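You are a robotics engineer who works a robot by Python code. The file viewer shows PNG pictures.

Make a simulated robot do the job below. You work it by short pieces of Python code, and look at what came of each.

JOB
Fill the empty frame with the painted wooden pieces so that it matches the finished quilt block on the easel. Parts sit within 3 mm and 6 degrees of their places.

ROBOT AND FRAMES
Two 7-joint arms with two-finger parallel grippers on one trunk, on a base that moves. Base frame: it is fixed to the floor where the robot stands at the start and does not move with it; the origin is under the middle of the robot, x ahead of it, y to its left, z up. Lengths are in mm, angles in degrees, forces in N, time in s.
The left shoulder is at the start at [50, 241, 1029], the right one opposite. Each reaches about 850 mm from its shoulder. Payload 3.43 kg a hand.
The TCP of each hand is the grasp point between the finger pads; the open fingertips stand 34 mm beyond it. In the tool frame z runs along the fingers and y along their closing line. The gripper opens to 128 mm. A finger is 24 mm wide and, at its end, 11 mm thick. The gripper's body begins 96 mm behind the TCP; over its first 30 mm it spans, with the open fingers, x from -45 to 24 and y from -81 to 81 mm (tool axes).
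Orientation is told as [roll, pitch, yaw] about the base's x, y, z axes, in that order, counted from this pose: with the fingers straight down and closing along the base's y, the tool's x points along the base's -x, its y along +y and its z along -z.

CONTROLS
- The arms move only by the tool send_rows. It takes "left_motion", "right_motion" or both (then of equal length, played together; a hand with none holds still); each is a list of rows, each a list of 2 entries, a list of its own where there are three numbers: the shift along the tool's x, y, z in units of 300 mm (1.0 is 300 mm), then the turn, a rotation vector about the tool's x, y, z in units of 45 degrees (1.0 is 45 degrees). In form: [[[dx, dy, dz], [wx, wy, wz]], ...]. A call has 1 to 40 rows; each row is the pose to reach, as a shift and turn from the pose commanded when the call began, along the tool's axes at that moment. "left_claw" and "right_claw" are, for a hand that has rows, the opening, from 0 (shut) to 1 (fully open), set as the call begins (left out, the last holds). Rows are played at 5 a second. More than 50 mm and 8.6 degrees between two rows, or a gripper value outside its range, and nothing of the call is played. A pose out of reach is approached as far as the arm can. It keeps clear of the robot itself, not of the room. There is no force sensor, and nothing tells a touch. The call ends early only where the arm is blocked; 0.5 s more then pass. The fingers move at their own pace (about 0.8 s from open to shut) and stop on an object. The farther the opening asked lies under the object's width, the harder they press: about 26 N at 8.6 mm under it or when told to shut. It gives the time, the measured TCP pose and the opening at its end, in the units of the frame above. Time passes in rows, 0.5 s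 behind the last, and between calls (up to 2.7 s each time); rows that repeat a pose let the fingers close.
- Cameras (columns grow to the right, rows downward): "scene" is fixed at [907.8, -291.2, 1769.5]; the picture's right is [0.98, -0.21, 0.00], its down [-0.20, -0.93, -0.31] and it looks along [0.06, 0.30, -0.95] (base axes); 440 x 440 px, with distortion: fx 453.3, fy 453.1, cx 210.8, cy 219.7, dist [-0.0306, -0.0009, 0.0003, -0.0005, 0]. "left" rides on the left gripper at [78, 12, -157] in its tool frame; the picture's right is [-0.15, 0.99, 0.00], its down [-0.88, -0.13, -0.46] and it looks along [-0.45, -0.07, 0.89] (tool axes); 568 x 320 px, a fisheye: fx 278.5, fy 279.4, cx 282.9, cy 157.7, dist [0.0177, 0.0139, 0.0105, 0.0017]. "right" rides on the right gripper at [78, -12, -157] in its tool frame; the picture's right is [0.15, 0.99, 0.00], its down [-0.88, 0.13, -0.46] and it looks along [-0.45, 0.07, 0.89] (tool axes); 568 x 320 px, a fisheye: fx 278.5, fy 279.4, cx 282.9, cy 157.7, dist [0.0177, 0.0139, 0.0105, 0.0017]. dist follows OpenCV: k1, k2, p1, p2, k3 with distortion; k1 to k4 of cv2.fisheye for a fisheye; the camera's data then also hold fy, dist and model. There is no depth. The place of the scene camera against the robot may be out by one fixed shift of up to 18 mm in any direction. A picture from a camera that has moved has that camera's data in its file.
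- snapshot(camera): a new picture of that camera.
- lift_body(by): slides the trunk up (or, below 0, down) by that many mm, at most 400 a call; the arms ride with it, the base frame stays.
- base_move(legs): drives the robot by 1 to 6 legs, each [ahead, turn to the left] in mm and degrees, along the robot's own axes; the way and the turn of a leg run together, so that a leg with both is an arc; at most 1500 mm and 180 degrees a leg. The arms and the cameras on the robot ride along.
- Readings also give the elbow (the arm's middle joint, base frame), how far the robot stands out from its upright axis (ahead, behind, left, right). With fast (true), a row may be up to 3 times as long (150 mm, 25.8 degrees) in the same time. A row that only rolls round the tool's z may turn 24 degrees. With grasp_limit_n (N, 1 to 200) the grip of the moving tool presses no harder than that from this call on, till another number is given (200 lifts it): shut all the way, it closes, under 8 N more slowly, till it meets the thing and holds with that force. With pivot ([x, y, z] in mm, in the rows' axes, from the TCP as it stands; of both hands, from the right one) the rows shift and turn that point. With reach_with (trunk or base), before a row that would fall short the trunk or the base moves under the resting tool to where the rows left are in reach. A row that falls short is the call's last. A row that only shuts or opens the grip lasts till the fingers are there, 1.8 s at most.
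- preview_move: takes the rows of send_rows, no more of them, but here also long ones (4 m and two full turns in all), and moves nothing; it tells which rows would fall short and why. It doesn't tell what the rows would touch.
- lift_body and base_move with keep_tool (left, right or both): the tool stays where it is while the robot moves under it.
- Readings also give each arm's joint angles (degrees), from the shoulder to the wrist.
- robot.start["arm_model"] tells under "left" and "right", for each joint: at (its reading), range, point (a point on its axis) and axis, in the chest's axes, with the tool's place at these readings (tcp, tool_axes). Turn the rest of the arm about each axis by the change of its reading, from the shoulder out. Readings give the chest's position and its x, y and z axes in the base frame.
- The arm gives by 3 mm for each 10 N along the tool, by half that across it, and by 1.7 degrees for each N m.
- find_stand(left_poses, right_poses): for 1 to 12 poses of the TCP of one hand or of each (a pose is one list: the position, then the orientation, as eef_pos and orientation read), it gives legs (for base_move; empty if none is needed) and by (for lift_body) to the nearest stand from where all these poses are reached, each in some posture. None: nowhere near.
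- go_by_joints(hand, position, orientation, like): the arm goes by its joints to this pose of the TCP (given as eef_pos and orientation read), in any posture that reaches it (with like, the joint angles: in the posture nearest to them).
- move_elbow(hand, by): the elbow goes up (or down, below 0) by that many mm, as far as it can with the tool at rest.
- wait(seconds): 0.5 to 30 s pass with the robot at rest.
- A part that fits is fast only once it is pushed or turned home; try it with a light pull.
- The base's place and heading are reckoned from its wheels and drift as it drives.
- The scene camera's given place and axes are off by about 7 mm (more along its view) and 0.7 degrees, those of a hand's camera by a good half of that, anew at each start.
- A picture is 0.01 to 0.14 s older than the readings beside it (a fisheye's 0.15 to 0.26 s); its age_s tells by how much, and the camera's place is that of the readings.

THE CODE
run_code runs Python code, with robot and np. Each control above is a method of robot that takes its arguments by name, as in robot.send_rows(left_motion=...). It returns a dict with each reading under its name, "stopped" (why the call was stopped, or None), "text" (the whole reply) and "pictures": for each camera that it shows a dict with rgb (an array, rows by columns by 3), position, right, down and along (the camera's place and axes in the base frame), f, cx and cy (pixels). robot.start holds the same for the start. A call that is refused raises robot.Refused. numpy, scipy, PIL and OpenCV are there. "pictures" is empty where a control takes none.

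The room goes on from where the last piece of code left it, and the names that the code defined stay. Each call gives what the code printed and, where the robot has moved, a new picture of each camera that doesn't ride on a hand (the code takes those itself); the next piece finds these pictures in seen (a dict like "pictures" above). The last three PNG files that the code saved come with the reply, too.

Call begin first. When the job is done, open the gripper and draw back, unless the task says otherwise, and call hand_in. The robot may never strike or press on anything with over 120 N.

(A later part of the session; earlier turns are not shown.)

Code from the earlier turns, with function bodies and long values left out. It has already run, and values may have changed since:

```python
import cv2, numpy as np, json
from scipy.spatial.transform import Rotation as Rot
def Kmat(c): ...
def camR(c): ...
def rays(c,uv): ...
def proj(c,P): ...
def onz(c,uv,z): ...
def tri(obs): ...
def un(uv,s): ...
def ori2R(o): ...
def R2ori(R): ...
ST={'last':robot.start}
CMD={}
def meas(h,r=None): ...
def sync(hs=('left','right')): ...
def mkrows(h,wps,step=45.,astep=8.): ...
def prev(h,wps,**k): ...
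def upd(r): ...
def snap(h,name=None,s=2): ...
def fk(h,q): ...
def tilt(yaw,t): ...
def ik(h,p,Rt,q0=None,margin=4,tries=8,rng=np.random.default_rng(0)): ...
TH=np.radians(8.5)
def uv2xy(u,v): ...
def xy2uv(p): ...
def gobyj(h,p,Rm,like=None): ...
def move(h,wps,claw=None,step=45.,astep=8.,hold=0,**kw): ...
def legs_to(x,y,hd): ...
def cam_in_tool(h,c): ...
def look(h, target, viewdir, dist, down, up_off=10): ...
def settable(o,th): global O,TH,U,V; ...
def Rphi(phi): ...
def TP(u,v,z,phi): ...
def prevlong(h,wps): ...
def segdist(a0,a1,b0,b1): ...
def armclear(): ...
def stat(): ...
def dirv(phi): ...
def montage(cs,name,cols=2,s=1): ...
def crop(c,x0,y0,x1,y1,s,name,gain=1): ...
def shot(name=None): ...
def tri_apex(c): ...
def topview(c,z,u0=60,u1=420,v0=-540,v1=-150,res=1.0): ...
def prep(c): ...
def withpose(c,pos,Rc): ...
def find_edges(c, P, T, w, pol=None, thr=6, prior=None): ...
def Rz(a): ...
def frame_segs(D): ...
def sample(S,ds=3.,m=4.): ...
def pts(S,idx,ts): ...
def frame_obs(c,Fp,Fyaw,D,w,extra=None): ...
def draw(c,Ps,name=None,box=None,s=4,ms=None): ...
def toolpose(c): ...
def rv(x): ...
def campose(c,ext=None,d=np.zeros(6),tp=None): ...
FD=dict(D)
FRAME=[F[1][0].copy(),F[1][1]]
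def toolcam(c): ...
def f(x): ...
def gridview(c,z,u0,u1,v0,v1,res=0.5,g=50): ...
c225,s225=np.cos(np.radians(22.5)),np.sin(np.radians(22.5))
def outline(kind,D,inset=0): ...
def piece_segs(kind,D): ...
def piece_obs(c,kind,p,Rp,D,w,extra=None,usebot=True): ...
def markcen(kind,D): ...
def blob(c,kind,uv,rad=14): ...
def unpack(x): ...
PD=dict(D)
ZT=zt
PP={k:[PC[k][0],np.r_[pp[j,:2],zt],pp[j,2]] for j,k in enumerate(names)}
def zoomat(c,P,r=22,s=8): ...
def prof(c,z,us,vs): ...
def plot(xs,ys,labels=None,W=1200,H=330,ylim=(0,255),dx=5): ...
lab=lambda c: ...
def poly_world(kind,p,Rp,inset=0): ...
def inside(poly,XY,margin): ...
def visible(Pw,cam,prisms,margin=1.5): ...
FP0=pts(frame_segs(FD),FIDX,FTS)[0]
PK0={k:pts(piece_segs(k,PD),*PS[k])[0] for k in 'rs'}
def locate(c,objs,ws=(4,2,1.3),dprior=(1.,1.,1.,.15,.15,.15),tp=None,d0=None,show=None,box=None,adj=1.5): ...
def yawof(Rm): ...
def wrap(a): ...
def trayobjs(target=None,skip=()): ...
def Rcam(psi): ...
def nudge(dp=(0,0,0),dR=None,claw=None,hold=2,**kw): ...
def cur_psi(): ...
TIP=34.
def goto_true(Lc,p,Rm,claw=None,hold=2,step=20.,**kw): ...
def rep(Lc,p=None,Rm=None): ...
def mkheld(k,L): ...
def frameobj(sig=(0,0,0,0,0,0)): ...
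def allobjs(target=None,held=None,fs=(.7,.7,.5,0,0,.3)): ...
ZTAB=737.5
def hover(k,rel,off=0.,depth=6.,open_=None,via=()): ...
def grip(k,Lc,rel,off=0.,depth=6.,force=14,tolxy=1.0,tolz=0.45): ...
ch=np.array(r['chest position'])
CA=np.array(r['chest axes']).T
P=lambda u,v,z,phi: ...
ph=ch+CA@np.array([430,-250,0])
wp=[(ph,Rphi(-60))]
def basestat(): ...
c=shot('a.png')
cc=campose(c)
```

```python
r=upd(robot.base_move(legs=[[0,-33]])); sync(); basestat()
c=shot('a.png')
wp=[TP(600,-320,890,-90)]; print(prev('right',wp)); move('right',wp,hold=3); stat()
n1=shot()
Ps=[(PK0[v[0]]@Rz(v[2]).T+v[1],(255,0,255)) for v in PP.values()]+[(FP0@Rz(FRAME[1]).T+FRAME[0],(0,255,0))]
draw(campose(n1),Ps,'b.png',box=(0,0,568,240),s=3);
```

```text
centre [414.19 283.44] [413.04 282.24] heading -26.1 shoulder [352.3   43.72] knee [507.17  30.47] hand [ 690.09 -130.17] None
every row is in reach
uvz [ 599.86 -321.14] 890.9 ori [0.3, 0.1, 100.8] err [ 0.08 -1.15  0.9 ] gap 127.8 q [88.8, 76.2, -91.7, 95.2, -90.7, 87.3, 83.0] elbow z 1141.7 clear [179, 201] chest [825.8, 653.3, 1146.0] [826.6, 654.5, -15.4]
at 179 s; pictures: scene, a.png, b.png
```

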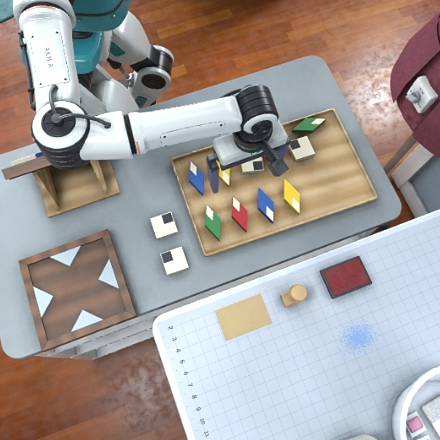

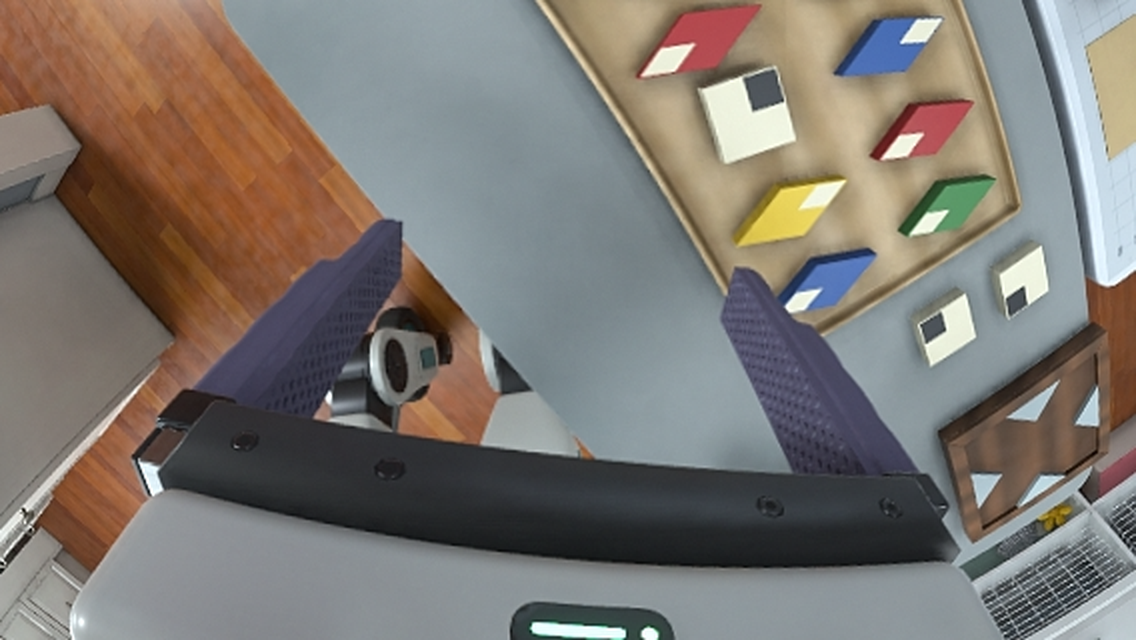

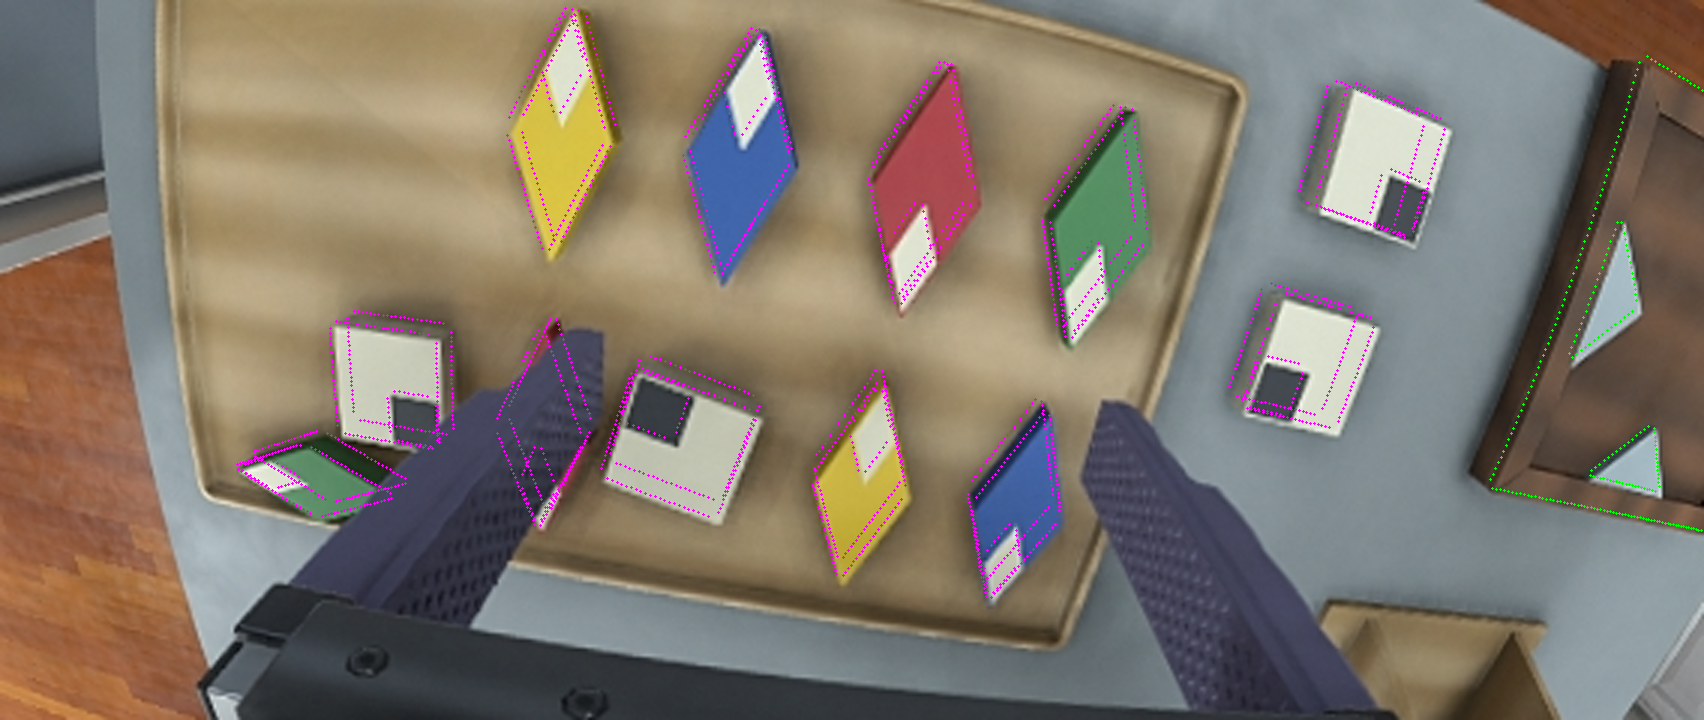

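```python
Ln=locate(n1,allobjs(fs=(2,2,1,0,0,.5)),ws=(5,3,1.5),dprior=(5,5,1,.15,.15,1)); rep(Ln); print(Ln['d'],Ln['o']['F']['e'])
tp=toolpose(n1); dyaw=-Ln['d'][5]
def remap(p):
    q=Rz(dyaw)@(p-Ln['tcp'])+tp[0]; q[2]=p[2]; return q
for k in PP: PP[k][1]=remap(PP[k][1]); PP[k][2]+=dyaw
FRAME=[remap(FRAME[0]),FRAME[1]+dyaw]
r=upd(robot.move_elbow(hand='right',by=50)); stat()
move('right',[TP(400,-400,890,-90)]); stat()
assert min(armclear())>130
fu,fv=xy2uv(FRAME[0]); print(fu,fv)
wp=[TP(fu,fv-10,880,-90)]; print(prev('right',wp)); move('right',wp,hold=3); stat()
c=shot(); Lf=locate(c,{'F':frameobj((5,5,2,0,0,1))},ws=(5,2.5,1.3),show='a.png'); rep(Lf); print(Lf['o']['F']['e'])
for phi in (-90,0,-180):
    print(phi,prevlong('right',[TP(fu-70,fv-70,850,phi),TP(fu-70,fv-70,795,phi)]))
```

```text
med 0.07 n 1177 sd [0.16 0.19 0.15]
[ 2.29 -2.11 -0.8  -0.01 -0.15  0.13] [-2.13 -1.4  -1.42  0.    0.    0.1 ]
uvz [ 600.14 -320.79] 891.3 ori [0.0, 0.2, 100.8] err [ 0.28 -0.75  1.3 ] gap 127.8 q [120.9, 72.7, -131.7, 95.3, -82.3, 77.5, 82.5] elbow z 1190.6 clear [209, 234] chest [825.3, 652.6, 1146.2] [826.6, 654.6, -15.4]
uvz [ 402.41 -399.34] 891.6 ori [-0.3, 0.0, 100.7] err [2.25 1.1  1.6 ] gap 127.8 q [120.9, 105.5, -116.0, 93.6, -97.5, 94.1, 53.6] elbow z 1108.1 clear [145, 146] chest [825.3, 653.4, 1147.3] [826.6, 654.5, -15.4]
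174.88007409759652 -393.63166367877085
every row is in reach
uvz [ 175.32 -404.97] 876.4 ori [-0.1, 0.1, 100.6] err [ 0.68 -1.24 -3.6 ] gap 127.8 q [113.0, 127.9, -98.4, 83.2, -105.0, 98.0, 19.3] elbow z 1075.8 clear [127, 118] chest [825.7, 653.6, 1146.4] [826.6, 654.6, -15.4]
med 0.14 n 411 sd [0.98 0.98 0.89]
[-1.96  1.32 -0.57  0.    0.   -0.13]
-90 every row is in reach
0 every row is in reach
-180 every row is in reach
at 184 s; pictures: scene, a.png
```

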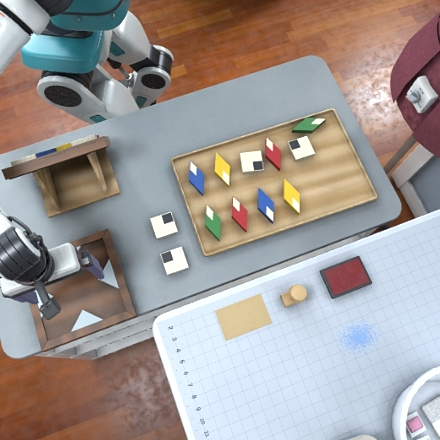

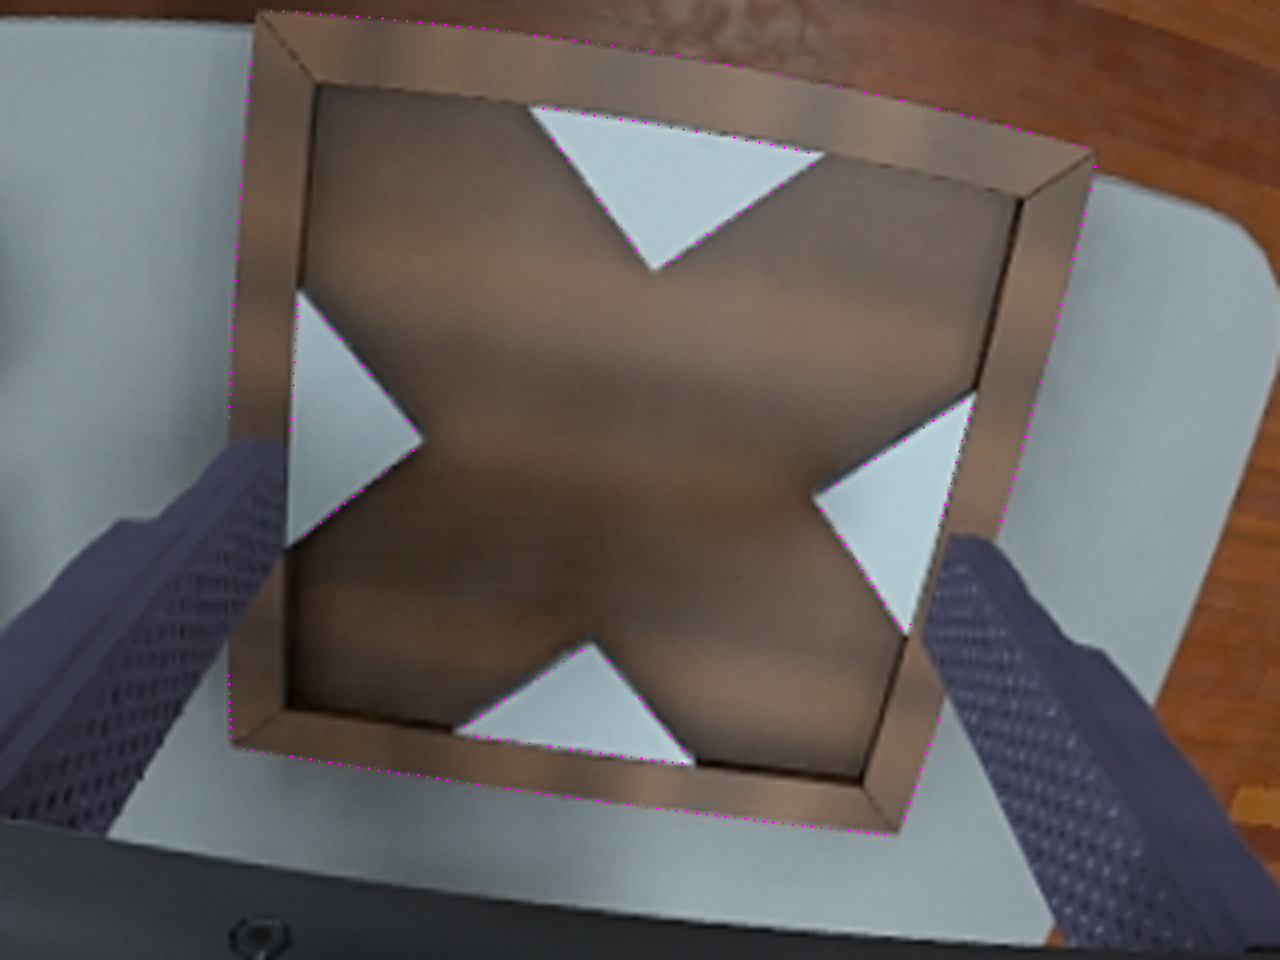

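```python
FRAME=[Lf['o']['F']['p'].copy(),yawof(Lf['o']['F']['R'])]
r=upd(robot.move_elbow(hand='right',by=100)); stat()
fu,fv=xy2uv(FRAME[0]); NV=[]; E=[]
for du,dv,z,phi in [(0,-10,880,-90),(0,-10,830,-90),(-10,0,840,-180),(10,0,840,0),(5,5,840,45),(60,0,830,0),(0,60,830,-90),(-50,-50,830,-135)]:
    move('right',[TP(fu+du,fv+dv,z,phi)],hold=3); stat()
    assert min(armclear())>130
    c=shot(); NV.append(c); Lf=locate(c,{'F':frameobj()},ws=(4,2,1.3)); rep(Lf); print(Lf['d'],Lf['tcp']-CMD['right'][0]); E.append(Lf)
montage(NV,'a.png')
```

```text
uvz [ 177.36 -404.95] 877.6 ori [-0.1, 0.1, 100.6] err [ 2.68 -0.84 -2.4 ] gap 127.8 q [81.0, 125.6, -94.7, 83.3, -83.2, 78.5, 20.8] elbow z 1168.0 clear [212, 191] chest [825.2, 653.5, 1144.8] [826.6, 654.5, -15.4]
uvz [ 174.36 -403.06] 878.3 ori [-0.1, 0.1, 100.6] err [ 1.34 -0.86 -1.7 ] gap 127.8 q [81.0, 126.1, -94.6, 83.6, -83.2, 78.6, 20.7] elbow z 1168.7 clear [213, 191] chest [825.4, 653.6, 1144.8] [826.6, 654.5, -15.4]
med 0.14 n 414 sd [0.19 0.14 0.1 ]
[ 0.49 -0.36 -0.78  0.06 -0.01 -0.02] [ 1.21 -0.29 -2.42]
uvz [ 173.38 -401.76] 827.5 ori [-0.1, 0.1, 100.6] err [ 0.14  0.24 -2.5 ] gap 127.8 q [82.8, 123.8, -104.1, 81.8, -82.7, 70.6, 20.3] elbow z 1158.8 clear [201, 170] chest [825.4, 653.5, 1144.8] [826.6, 654.6, -15.4]
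med 0.12 n 301 sd [0.13 0.09 0.08]
[ 1.07 -0.24  0.04 -0.02 -0.05 -0.04] [ 1.09  0.24 -2.86]
uvz [ 163.5  -394.29] 838.9 ori [-0.3, 0.0, 10.7] err [ 0.72 -2.23 -1.1 ] gap 127.8 q [76.8, 125.8, -102.0, 83.8, -79.3, 68.3, 109.2] elbow z 1182.5 clear [224, 185] chest [825.2, 652.9, 1148.3] [826.6, 654.5, -15.4]
med 0.14 n 370 sd [0.09 0.12 0.09]
[-0.14  0.27 -0.56  0.11  0.11  0.07] [ 1.09 -0.16 -1.6 ]
uvz [ 184.12 -393.41] 838.5 ori [0.1, 0.1, -169.1] err [ 1.17 -1.24 -1.5 ] gap 127.8 q [85.1, 125.8, -102.4, 86.1, -86.0, 73.8, -66.7] elbow z 1156.1 clear [201, 169] chest [825.6, 652.6, 1146.3] [826.6, 654.6, -15.4]
med 0.10 n 375 sd [0.09 0.12 0.08]
[ 0.83  0.16  0.4  -0.03 -0.14  0.06] [ 1.45 -0.51 -1.26]
uvz [ 178.74 -387.4 ] 839.3 ori [0.3, 0.0, -124.4] err [ 0.61 -0.33 -0.7 ] gap 127.8 q [85.8, 127.3, -102.5, 87.0, -86.4, 74.1, -112.0] elbow z 1155.8 clear [203, 167] chest [824.2, 652.4, 1146.4] [826.6, 654.6, -15.4]
med 0.11 n 371 sd [0.13 0.11 0.09]
[-0.09  0.43 -1.42  0.13 -0.05  0.08] [ 0.58 -0.51 -2.01]
uvz [ 233.25 -391.9 ] 829.0 ori [-0.1, 0.0, -169.4] err [ 0.04  0.08 -1.  ] gap 127.8 q [84.8, 121.7, -103.0, 90.1, -87.1, 72.6, -58.4] elbow z 1151.1 clear [193, 168] chest [824.9, 652.9, 1144.9] [826.6, 654.5, -15.4]
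med 0.09 n 216 sd [0.11 0.15 0.12]
[ 0.71 -0.38 -0.26  0.05 -0.17 -0.01] [ 0.6  0.2 -1.3]
uvz [ 173.26 -332.94] 828.5 ori [-0.1, 0.1, 100.9] err [ 0.23 -0.94 -1.5 ] gap 127.8 q [79.9, 135.7, -103.3, 99.9, -86.0, 68.6, 26.5] elbow z 1174.3 clear [233, 154] chest [825.8, 653.1, 1139.5] [826.6, 654.5, -15.4]
med 0.10 n 282 sd [0.14 0.12 0.09]
[ 0.4   0.53 -0.71  0.17 -0.04 -0.12] [ 0.46  0.24 -2.58]
uvz [ 125.52 -443.91] 828.2 ori [0.0, -0.2, 55.6] err [ 2.64 -1.47 -1.8 ] gap 127.8 q [82.1, 117.6, -105.0, 62.3, -75.9, 72.4, 51.1] elbow z 1150.5 clear [186, 174] chest [825.0, 652.4, 1138.1] [826.6, 654.6, -15.4]
med 0.17 n 194 sd [0.13 0.12 0.23]
[-0.29  1.04 -2.2   0.01 -0.11  0.04] [ 2.01  0.23 -3.37]
at 205 s; pictures: scene, a.png
```

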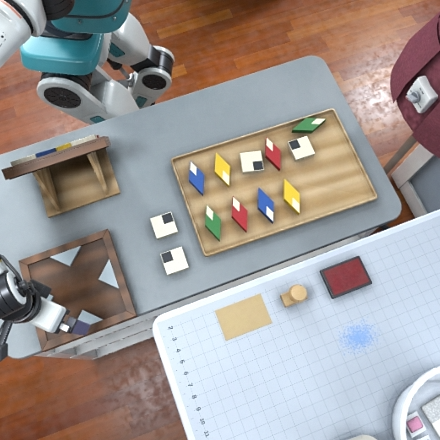

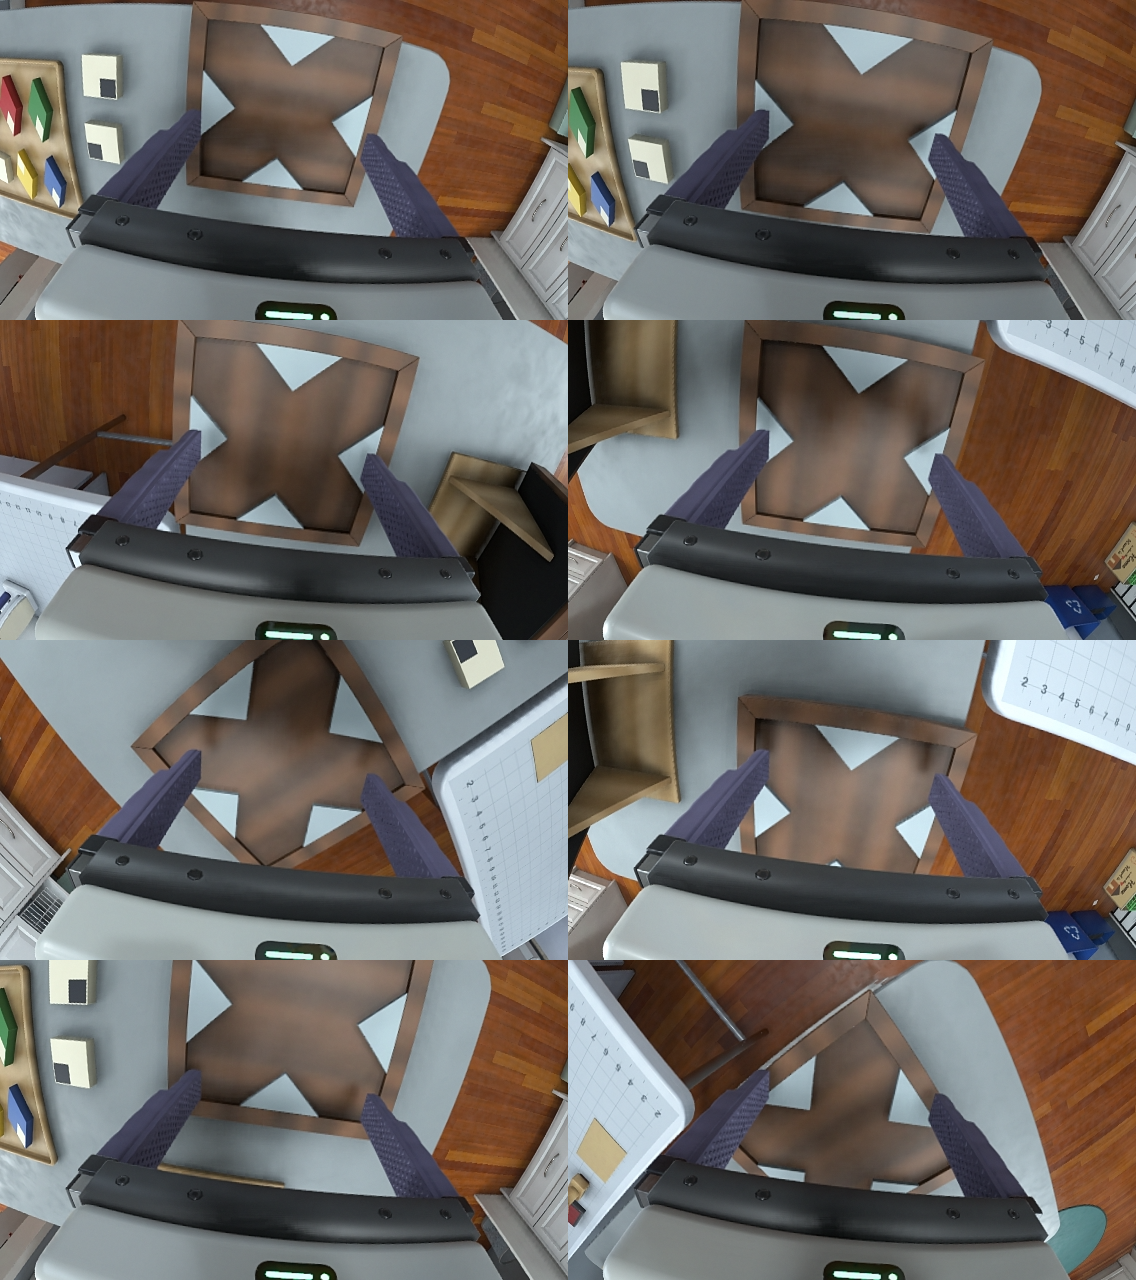

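```python
def FL(x,y,z): return FRAME[0]+Rz(FRAME[1])@np.array([x,y,z],float)
def toF(p): return Rz(FRAME[1]).T@(p-FRAME[0])
def lookF(objs=None,**kw):
    ob={'F':frameobj()}; ob.update(objs or {}); return locate(shot(),ob,**kw)
move('right',[(FL(0,0,TIP+12),Rcam(FRAME[1]-90))],step=25,hold=3); stat()
L=lookF(); print(toF(L['tcp']))
nudge(FL(0,0,TIP+4)-L['tcp']); L=lookF(); print(toF(L['tcp']))
z0=CMD['right'][0][2]-L['tcp'][2]
for i in range(9):
    nudge((0,0,-1.2)); L=lookF(ws=(2.5,1.3)); f_=toF(L['tcp']); lag=L['tcp'][2]+z0-CMD['right'][0][2]
    print(f_-[0,0,TIP],round(lag,2),ST['last']['right_joint angles'],ST['last']['chest position'])
    if lag>2.0: break
nudge((0,0,10))
```

```text
uvz [ 174.53 -391.39] 805.8 ori [0.1, 0.0, 100.3] err [ 1.19  0.82 -1.95] gap 127.8 q [81.9, 124.5, -106.8, 84.2, -82.8, 67.2, 22.0] elbow z 1156.3 clear [198, 158] chest [824.9, 652.6, 1138.5] [826.6, 654.5, -15.4]
[ 1.62  0.99 43.28]
[ 0.11 -0.65 38.45]
[0.57 0.36 2.68] -0.57 [82.6, 124.4, -107.4, 83.7, -83.0, 67.1, 21.6] [825.2, 652.9, 1135.3]
[-0.53  0.3   2.09] 0.04 [82.6, 124.4, -107.6, 83.6, -82.9, 67.0, 21.6] [825.2, 652.9, 1135.3]
[-0.78 -0.59  1.61] 0.76 [82.8, 124.2, -107.8, 83.2, -82.7, 67.0, 21.2] [825.2, 653.0, 1135.4]
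[-0.66 -0.56  1.58] 1.93 [82.8, 124.2, -107.8, 83.1, -82.7, 66.9, 21.2] [825.2, 653.3, 1135.4]
[-0.64 -0.56  1.57] 3.12 [82.8, 124.1, -107.9, 83.0, -82.6, 66.9, 21.2] [826.2, 653.8, 1134.4]
at 212 s; pictures: scene
```

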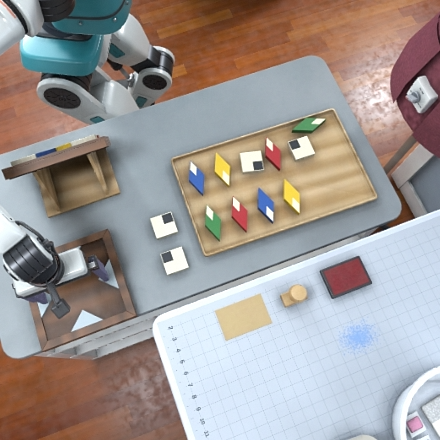

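```python
nudge(claw=36/128,hold=5); L=lookF(); print(toF(L['tcp']))
nudge(FL(0,0,TIP-1)-L['tcp']); L=lookF(); print(toF(L['tcp']))
z0=CMD['right'][0][2]-L['tcp'][2]
for i in range(9):
    nudge((0,0,-1.2)); L=lookF(ws=(2.5,1.3),show='a.png'); f_=toF(L['tcp']); lag=L['tcp'][2]+z0-CMD['right'][0][2]
    print(f_-[0,0,TIP],round(lag,2),ST['last']['right_joint angles'],ST['last']['chest position'])
    if lag>2.0: break
nudge((0,0,20))
```

```text
[-0.45 -0.51 42.73]
[ 0.09 -0.86 32.25]
[ 0.22 -0.69 -2.64] 0.3 [82.5, 123.8, -108.5, 83.0, -82.3, 66.0, 21.3] [825.7, 654.0, 1134.9]
[ 0.27 -0.67 -3.73] 0.42 [82.6, 123.7, -108.7, 83.0, -82.3, 65.8, 21.3] [825.7, 654.0, 1134.9]
[-0.33 -0.37 -4.48] 0.86 [82.6, 123.7, -108.9, 82.9, -82.3, 65.6, 21.2] [825.7, 654.1, 1135.0]
[-0.28 -0.33 -4.5 ] 2.05 [82.6, 123.7, -109.0, 82.8, -82.2, 65.6, 21.2] [825.1, 655.0, 1135.5]
at 221 s; pictures: scene, a.png
```

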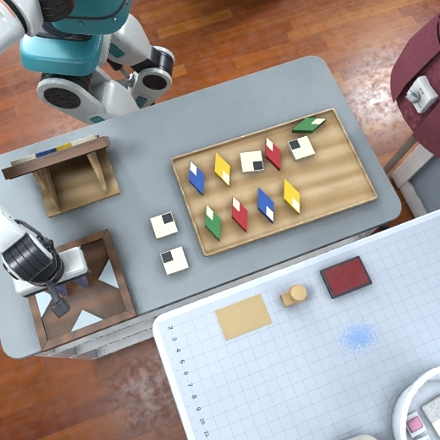

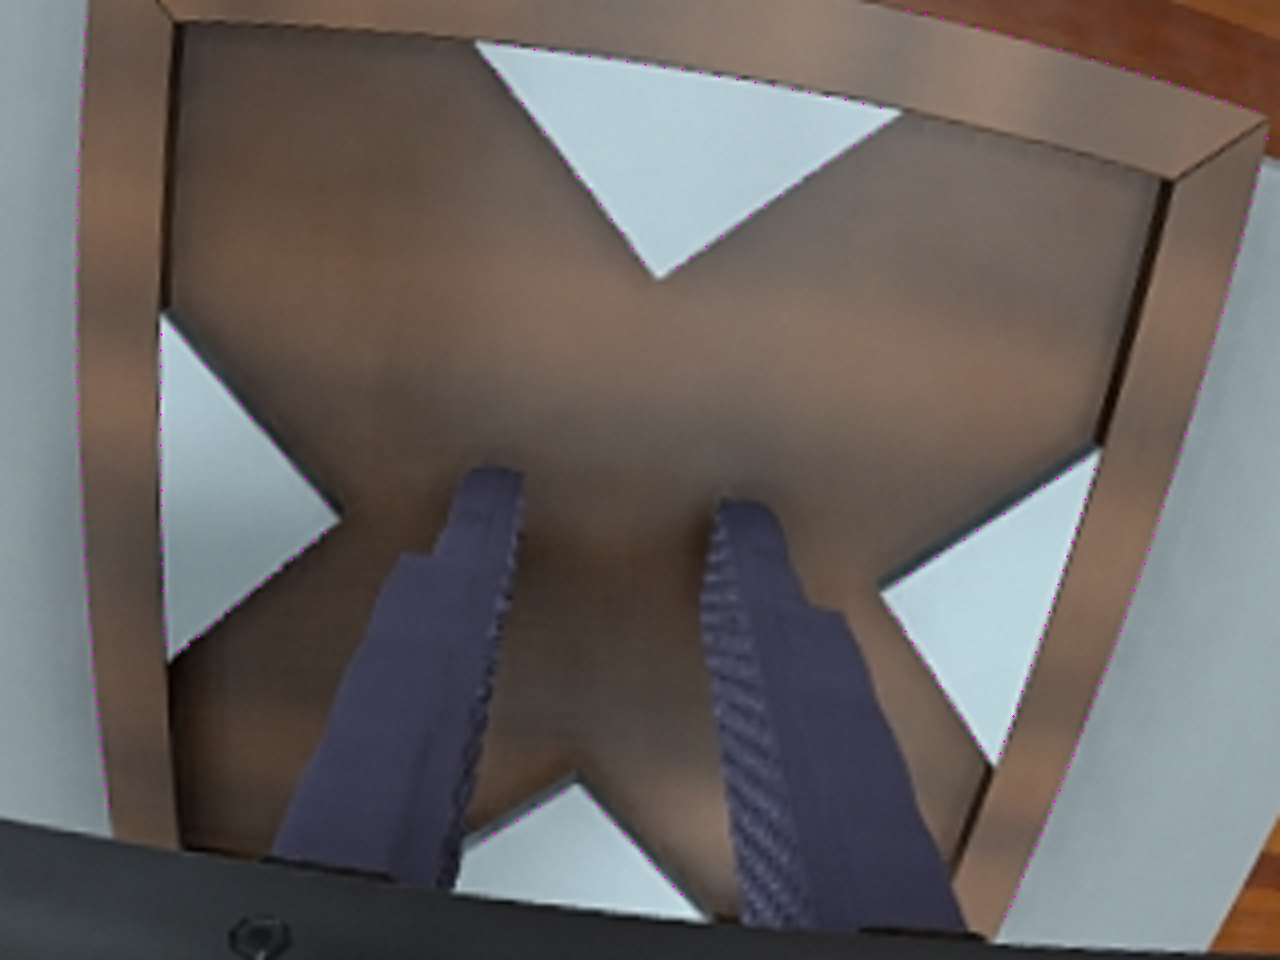

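```python
TIP=35.55; DEP=6.05; ZS=PD['t']-DEP
A_=FD['Wi']/(1+np.sqrt(.5))
def slot_r(al): return np.r_[A_*c225*dirv(al),ZS],al
def slot_s(al): return np.r_[(FD['Wi']-A_/2)*np.sqrt(2)*dirv(al),ZS],al
def polydist(A,B):
    def d(P,Q):
        best=1e9
        for i in range(len(Q)):
            a,b=Q[i],Q[(i+1)%len(Q)]; t=np.clip((P-a)@(b-a)/((b-a)@(b-a)),0,1); best=min(best,np.linalg.norm(P-a-t[:,None]*(b-a),axis=1).min())
        return best
    A=A[:,:2];B=B[:,:2]
    sep=-1e9
    for P,Q in ((A,B),(B,A)):
        for i in range(len(P)):
            t=P[(i+1)%len(P)]-P[i]; n=np.array([t[1],-t[0]])/np.linalg.norm(t); sep=max(sep,((Q-P[i])@n).min())
    return sep if sep<0 else min(d(A,B),d(B,A))
def fingers(xy,psi,gap):
    out=[]
    for s in (1,-1):
        y0,y1=sorted((s*gap/2,s*(gap/2+11.5))); Q=np.array([[12,y0],[12,y1],[-12,y1],[-12,y0]])
        out.append(Q@Rz(psi)[:2,:2].T+xy)
    return out
def gripclear(k,rel,off,extra=7):
    kind,p,a=PP[k]; psi=a+rel; W=PD['w'] if kind=='r' else PD['s']; Fs=fingers(p[:2]+off*dirv(psi),psi,W+extra)
    d=[(round(polydist(F,poly_world(v[0],v[1],Rz(v[2]))),1),kk) for F in Fs for kk,v in PP.items() if kk!=k]
    q=xy2uv(np.vstack(Fs)); return min(d),'u',q[:,0].min().round(),'v',q[:,1].min().round(),q[:,1].max().round()
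for k in PP:
    if PP[k][0]=='r': print(k,gripclear(k,-157.5,-6.7),'| other pair',gripclear(k,157.5,0))
    else: print(k,gripclear(k,45,0),gripclear(k,-45,0))
```

```text
B1 ((np.float64(16.0), 'Y1'), 'u', np.float64(480.0), 'v', np.float64(-258.0), np.float64(-212.0)) | other pair ((np.float64(11.7), 'Y1'), 'u', np.float64(482.0), 'v', np.float64(-266.0), np.float64(-217.0))
Y1 ((np.float64(10.4), 'S1'), 'u', np.float64(551.0), 'v', np.float64(-273.0), np.float64(-227.0)) | other pair ((np.float64(11.7), 'B1'), 'u', np.float64(548.0), 'v', np.float64(-269.0), np.float64(-219.0))
S1 ((np.float64(26.7), 'R1'), 'u', np.float64(636.0), 'v', np.float64(-294.0), np.float64(-209.0)) ((np.float64(-3.2), 'R1'), 'u', np.float64(616.0), 'v', np.float64(-273.0), np.float64(-229.0))
R1 ((np.float64(-8.3), 'S1'), 'u', np.float64(679.0), 'v', np.float64(-265.0), np.float64(-220.0)) | other pair ((np.float64(-5.1), 'S1'), 'u', np.float64(681.0), 'v', np.float64(-273.0), np.float64(-224.0))
G1 ((np.float64(23.4), 'S2'), 'u', np.float64(817.0), 'v', np.float64(-242.0), np.float64(-171.0)) | other pair ((np.float64(0.1), 'S2'), 'u', np.float64(809.0), 'v', np.float64(-244.0), np.float64(-174.0))
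S2 ((np.float64(6.3), 'G1'), 'u', np.float64(774.0), 'v', np.float64(-302.0), np.float64(-220.0)) ((np.float64(10.9), 'R1'), 'u', np.float64(746.0), 'v', np.float64(-275.0), np.float64(-248.0))
S3 ((np.float64(50.9), 'S4'), 'u', np.float64(363.0), 'v', np.float64(-338.0), np.float64(-312.0)) ((np.float64(22.2), 'S4'), 'u', np.float64(391.0), 'v', np.float64(-366.0), np.float64(-284.0))
S4 ((np.float64(22.2), 'S3'), 'u', np.float64(384.0), 'v', np.float64(-455.0), np.float64(-373.0)) ((np.float64(51.0), 'S3'), 'u', np.float64(357.0), 'v', np.float64(-427.0), np.float64(-400.0))
Y2 ((np.float64(15.9), 'B2'), 'u', np.float64(679.0), 'v', np.float64(-398.0), np.float64(-353.0)) | other pair ((np.float64(11.7), 'B2'), 'u', np.float64(676.0), 'v', np.float64(-394.0), np.float64(-344.0))
B2 ((np.float64(10.1), 'Y2'), 'u', np.float64(612.0), 'v', np.float64(-396.0), np.float64(-350.0)) | other pair ((np.float64(11.7), 'R2'), 'u', np.float64(610.0), 'v', np.float64(-392.0), np.float64(-342.0))
R2 ((np.float64(10.1), 'G2'), 'u', np.float64(541.0), 'v', np.float64(-381.0), np.float64(-335.0)) | other pair ((np.float64(11.7), 'B2'), 'u', np.float64(544.0), 'v', np.float64(-389.0), np.float64(-340.0))
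G2 ((np.float64(16.0), 'R2'), 'u', np.float64(475.0), 'v', np.float64(-378.0), np.float64(-333.0)) | other pair ((np.float64(11.7), 'R2'), 'u', np.float64(478.0), 'v', np.float64(-387.0), np.float64(-337.0))
at 221 s; pictures: none, as the robot has not moved
```

```python
PHI=[-90.]
PLACED={}
def phi_of(psi,lo,hi):
    ph=psi-np.degrees(TH); c=[ph+360*i for i in range(-3,4) if lo<=ph+360*i<=hi]; assert c,ph; return c[0]
def curphi():
    ph=cur_psi()-np.degrees(TH); return PHI[0]+wrap(ph-PHI[0])
def leg(xy,z,phi,claw=None,hold=0):
    p0=CMD['right'][0]; ph0=curphi(); n=int(max(1,np.ceil(abs(phi-ph0)/60))); p1=np.r_[xy,z]
    wp=[(p0+(p1-p0)*i/n,Rcam(ph0+(phi-ph0)*i/n+np.degrees(TH))) for i in range(1,n+1)]
    move('right',wp,claw=claw,hold=hold); PHI[0]=phi
def elbowfix(zmin=1140,zto=1165):
    z=ST['last']['right_elbow'][2]
    if z<zmin: upd(robot.move_elbow(hand='right',by=float(zto-z)))
ZTR=845
def travel(xy,phi,claw=None):
    p0=CMD['right'][0]; u0=xy2uv(p0)[0]; u1=xy2uv(xy)[0]; ph0=curphi()
    if p0[2]<ZTR-1: move('right',[(np.r_[p0[:2],ZTR],CMD['right'][1])],step=25)
    if (u0-350)*(u1-350)<0:
        leg(uv2xy(370,-400),ZTR,np.clip(0.5*(ph0+phi),-190,115),claw); claw=None; elbowfix()
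        assert min(armclear())>120,armclear()
    leg(xy,ZTR,phi,claw); elbowfix(1125 if u1>350 else 1140)
    assert min(armclear())>115,armclear()
def allobjs(target=None,held=None):
    return {**trayobjs(target,skip=(held['name'],) if held else ()),**({held['name']:held} if held else {})}
def hover(k,rel,off=0.,extra=7):
    kind,p,a=PP[k]; psi=a+rel; W=PD['w'] if kind=='r' else PD['s']; xy=p[:2]+off*dirv(psi)
    u=xy2uv(xy)[0]
    travel(xy,phi_of(psi,-175,160) if u>470 else phi_of(psi,-200,130),claw=(W+extra)/128)
    move('right',[(np.r_[xy,p[2]+TIP+14],Rcam(psi))],hold=3,step=25); stat()
    Lc=locate(shot(),allobjs(k),ws=(5,2.5,1.3),dprior=(1.5,1.5,1.2,.15,.15,.2),show='a.png'); rep(Lc); print(Lc['d'],Lc['o'][k]['e'],Lc['o'][k]['inl'])
    return Lc
def servo(L,p,Rm,rtol=0.45,hold=2):
    er=np.degrees(Rot.from_matrix(Rm@L['Rt'].T).as_rotvec())
    er=np.where(np.abs(er)>rtol,er*0.8,0)
    return nudge(p-L['tcp'],rv(er),hold=hold,step=10)
def grip(k,Lc,rel,off=0.,depth=4.5,force=14,tolxy=1.2,tolz=0.4):
    po=Lc['o'][k]; psi=yawof(po['R'])+rel; tgt=po['p']+np.r_[off*dirv(psi),TIP-depth]; Rm=Rcam(psi)
    assert po['inl']>0.8 and np.abs(po['e']).max()<3
    lk=lambda:locate(shot(),allobjs(k),ws=(3,1.3),dprior=(1.5,1.5,1.2,.15,.15,.2),d0=Lc['d'])
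    t1=tgt+[0,0,depth+2.5]
    servo(Lc,t1,Rm,rtol=0.3); Lc=lk(); rep(Lc,t1,Rm)
    assert np.linalg.norm((Lc['tcp']-t1)[:2])<2.2
    for it in range(5):
        servo(Lc,tgt,Rm); Lc=lk(); rep(Lc,tgt,Rm); e=Lc['tcp']-tgt
        if np.linalg.norm(e[:2])<tolxy and abs(e[2])<tolz: break
    r=nudge(claw=0,hold=7,grasp_limit_n=force)
    L2=lk(); H=mkheld(k,L2); print('gap',r['right_finger_gap'],'in hand',H['p'],yawof(H['R']),'depth',TIP-H['p'][2])
    nudge([0,0,25],step=10,hold=3)
    L3=locate(shot(),allobjs(held=H),show='b.png'); rep(L3); o=L3['o'][k]; print('after lift',o['e'],o['inl'],ST['last']['right_finger_gap'])
    assert o['inl']>0.8
    del PP[k]
    return H
k='B1'; rel=-157.5
Lc=hover(k,rel,-6.7)
```

```text
uvz [ 516.16 -236.83] 804.5 ori [0.0, 0.2, 121.1] err [ 1.65 -1.48 -2.69] gap 43.1 q [70.1, 91.0, -89.1, 120.8, -99.9, 73.5, 74.8] elbow z 1126.5 clear [163, 132] chest [825.8, 653.4, 1131.7] [826.6, 654.5, -15.4]
med 0.08 n 663 sd [0.14 0.15 0.17]
[ 0.11  0.46 -0.87  0.03 -0.07  0.09] [ 0.25  0.23  0.    0.    0.   -0.24] 0.99
at 226 s; pictures: scene, a.png
```

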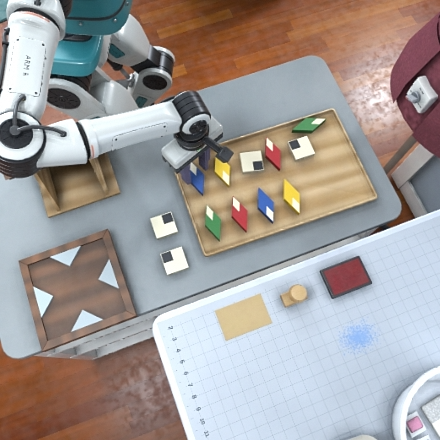

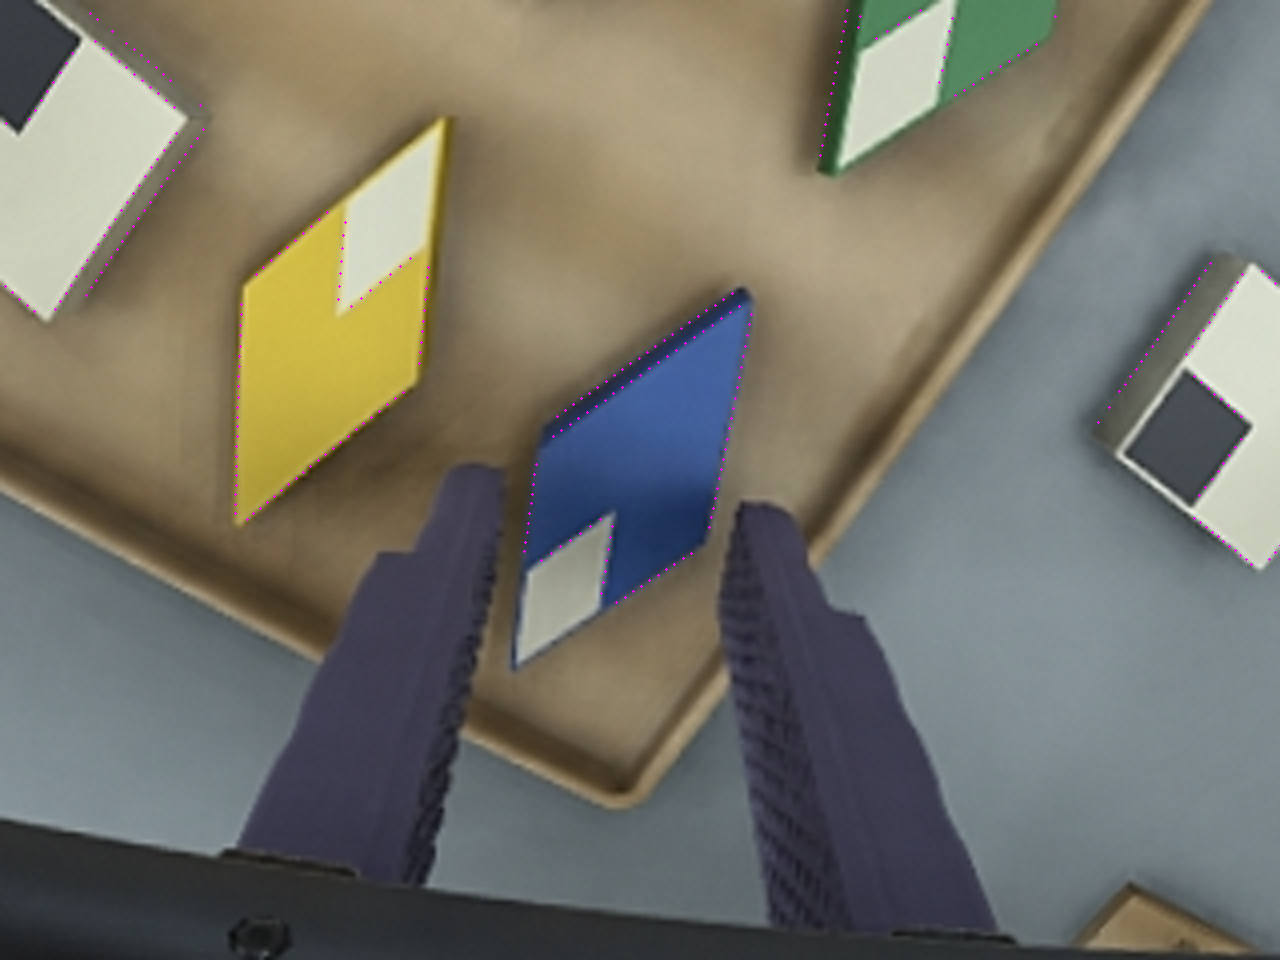

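```python
HELD=grip(k,Lc,rel,-6.7)
def trunkfix(zmin=1145,zto=1165):
    z=ST['last']['chest position'][2]
    if z<zmin:
        r=upd(robot.lift_body(by=float(zto-z))); p,Rm=CMD['right']; pm=meas('right')[0]
        CMD['right']=(np.r_[p[:2],pm[2]],Rm)
trunkfix(); stat()
def placedobjs(sig=(.35,.35,0,0,0,.4)):
    return {k:dict(kind=v[0],p=FL(*v[1]),R=Rz(FRAME[1]+v[2]),sig=np.array(sig,float),bot=False) for k,v in PLACED.items()}
def lookP(H,show=None,ws=(3,1.3),d0=None,sig=(.35,.35,0,0,0,.4),box=None):
    ob={'F':frameobj(),**placedobjs(sig)}
    if H: ob[H['name']]=H
    L=locate(shot(),ob,ws=ws,show=show,d0=d0,dprior=(1.5,1.5,1.5,.12,.12,.2),box=box)
    if H:
        o=L['o'][H['name']]; L['pp']=toF(o['p']); L['pa']=wrap(yawof(o['R'])-FRAME[1]); n_=Rz(FRAME[1]).T@o['R'][:,2]; L['tilt']=np.degrees(n_[:2])
    return L
def prep_(L,t,al,H):
    o=L['o'][H['name']]
    print('piece err xy',(L['pp']-t)[:2],'bottom z %.2f'%(L['pp'][2]-PD['t']),'yaw %.2f'%wrap(L['pa']-al),'tilt',L['tilt'],'inhand',o['e'],'med %.2f'%L['med'],'inl %.2f/%.2f'%(o['inl'],L['o']['F']['inl']),'nF',L['o']['F']['n'])
def pmove(L,H,t,al,rtol=0.35,gain=1.,hold=2,mask=(1,1,1)):
    da=wrap(al-L['pa']); da=0.8*da if abs(da)>rtol else 0.
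    dp=Rz(FRAME[1])@((np.array(t)-L['pp'])*mask)*gain
    arm=L['o'][H['name']]['p']-L['tcp']; dp=dp-(Rz(da)@arm-arm)
    return nudge(dp,Rz(da),hold=hold,step=6)
def above(H,t,al):
    psi=FRAME[1]+al+yawof(H['R'])   # tool z is down, so local yaw counts the other way
    Rm=Rcam(psi); assert abs(wrap(yawof(Rm@H['R'])-FRAME[1]-al))<0.01
    p=FL(*t)-Rm@H['p']
    travel(p[:2],phi_of(psi,-232,100))
    move('right',[(p+[0,0,8],Rm)],step=20,hold=3); stat()
    L=lookP(H,show='a.png',ws=(5,2.5,1.3)); prep_(L,t,al,H); print('d',L['d']); return L
t,al=slot_r(67.5)
L=above(HELD,t+[0,0,18],al)
```

```text
med 0.09 n 661 sd [0.13 0.14 0.16] err [-0.43 -0.3   1.11] rot [-0.17 -0.21 -0.12]
med 0.08 n 647 sd [0.13 0.14 0.15] err [-0.28  0.37  0.63] rot [-0.1  -0.25 -0.13]
med 0.08 n 642 sd [0.13 0.14 0.16] err [ 0.3   0.47 -0.16] rot [-0.13 -0.28 -0.11]
gap 35.3 in hand [ 6.84 -0.22 30.74] -157.6111592479692 depth 4.809373891224819
med 0.08 n 670 sd [0.15 0.17 0.18]
after lift [-0.38 -0.03  0.22  1.25  0.97  0.02] 0.9759036144578314 35.3
uvz [ 515.92 -236.48] 847.3 ori [-0.1, 0.2, 120.6] err [ 1.54 -1.39  0.  ] gap 35.3 q [73.4, 91.6, -90.4, 121.2, -98.8, 75.3, 74.8] elbow z 1162.3 clear [200, 168] chest [826.5, 653.8, 1167.3] [826.6, 654.5, -15.4]
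uvz [ 193.45 -345.1 ] 828.6 ori [0.1, -0.1, 100.4] err [ 2.44 -3.81  1.63] gap 35.3 q [71.5, 129.1, -105.3, 97.9, -81.2, 59.4, 29.0] elbow z 1211.9 clear [256, 177] chest [825.9, 652.5, 1161.8] [826.6, 654.6, -15.4]
piece err xy [ 1.08 -1.48] bottom z 19.82 yaw 0.60 tilt [-0.56  0.5 ] inhand [-0.59 -0.26  0.38  0.71  0.84 -0.36] med 0.09 inl 0.99/1.00 nF 254
d [-0.72  1.39 -1.28  0.02 -0.04  0.02]
at 237 s; pictures: scene, b.png, a.png
```

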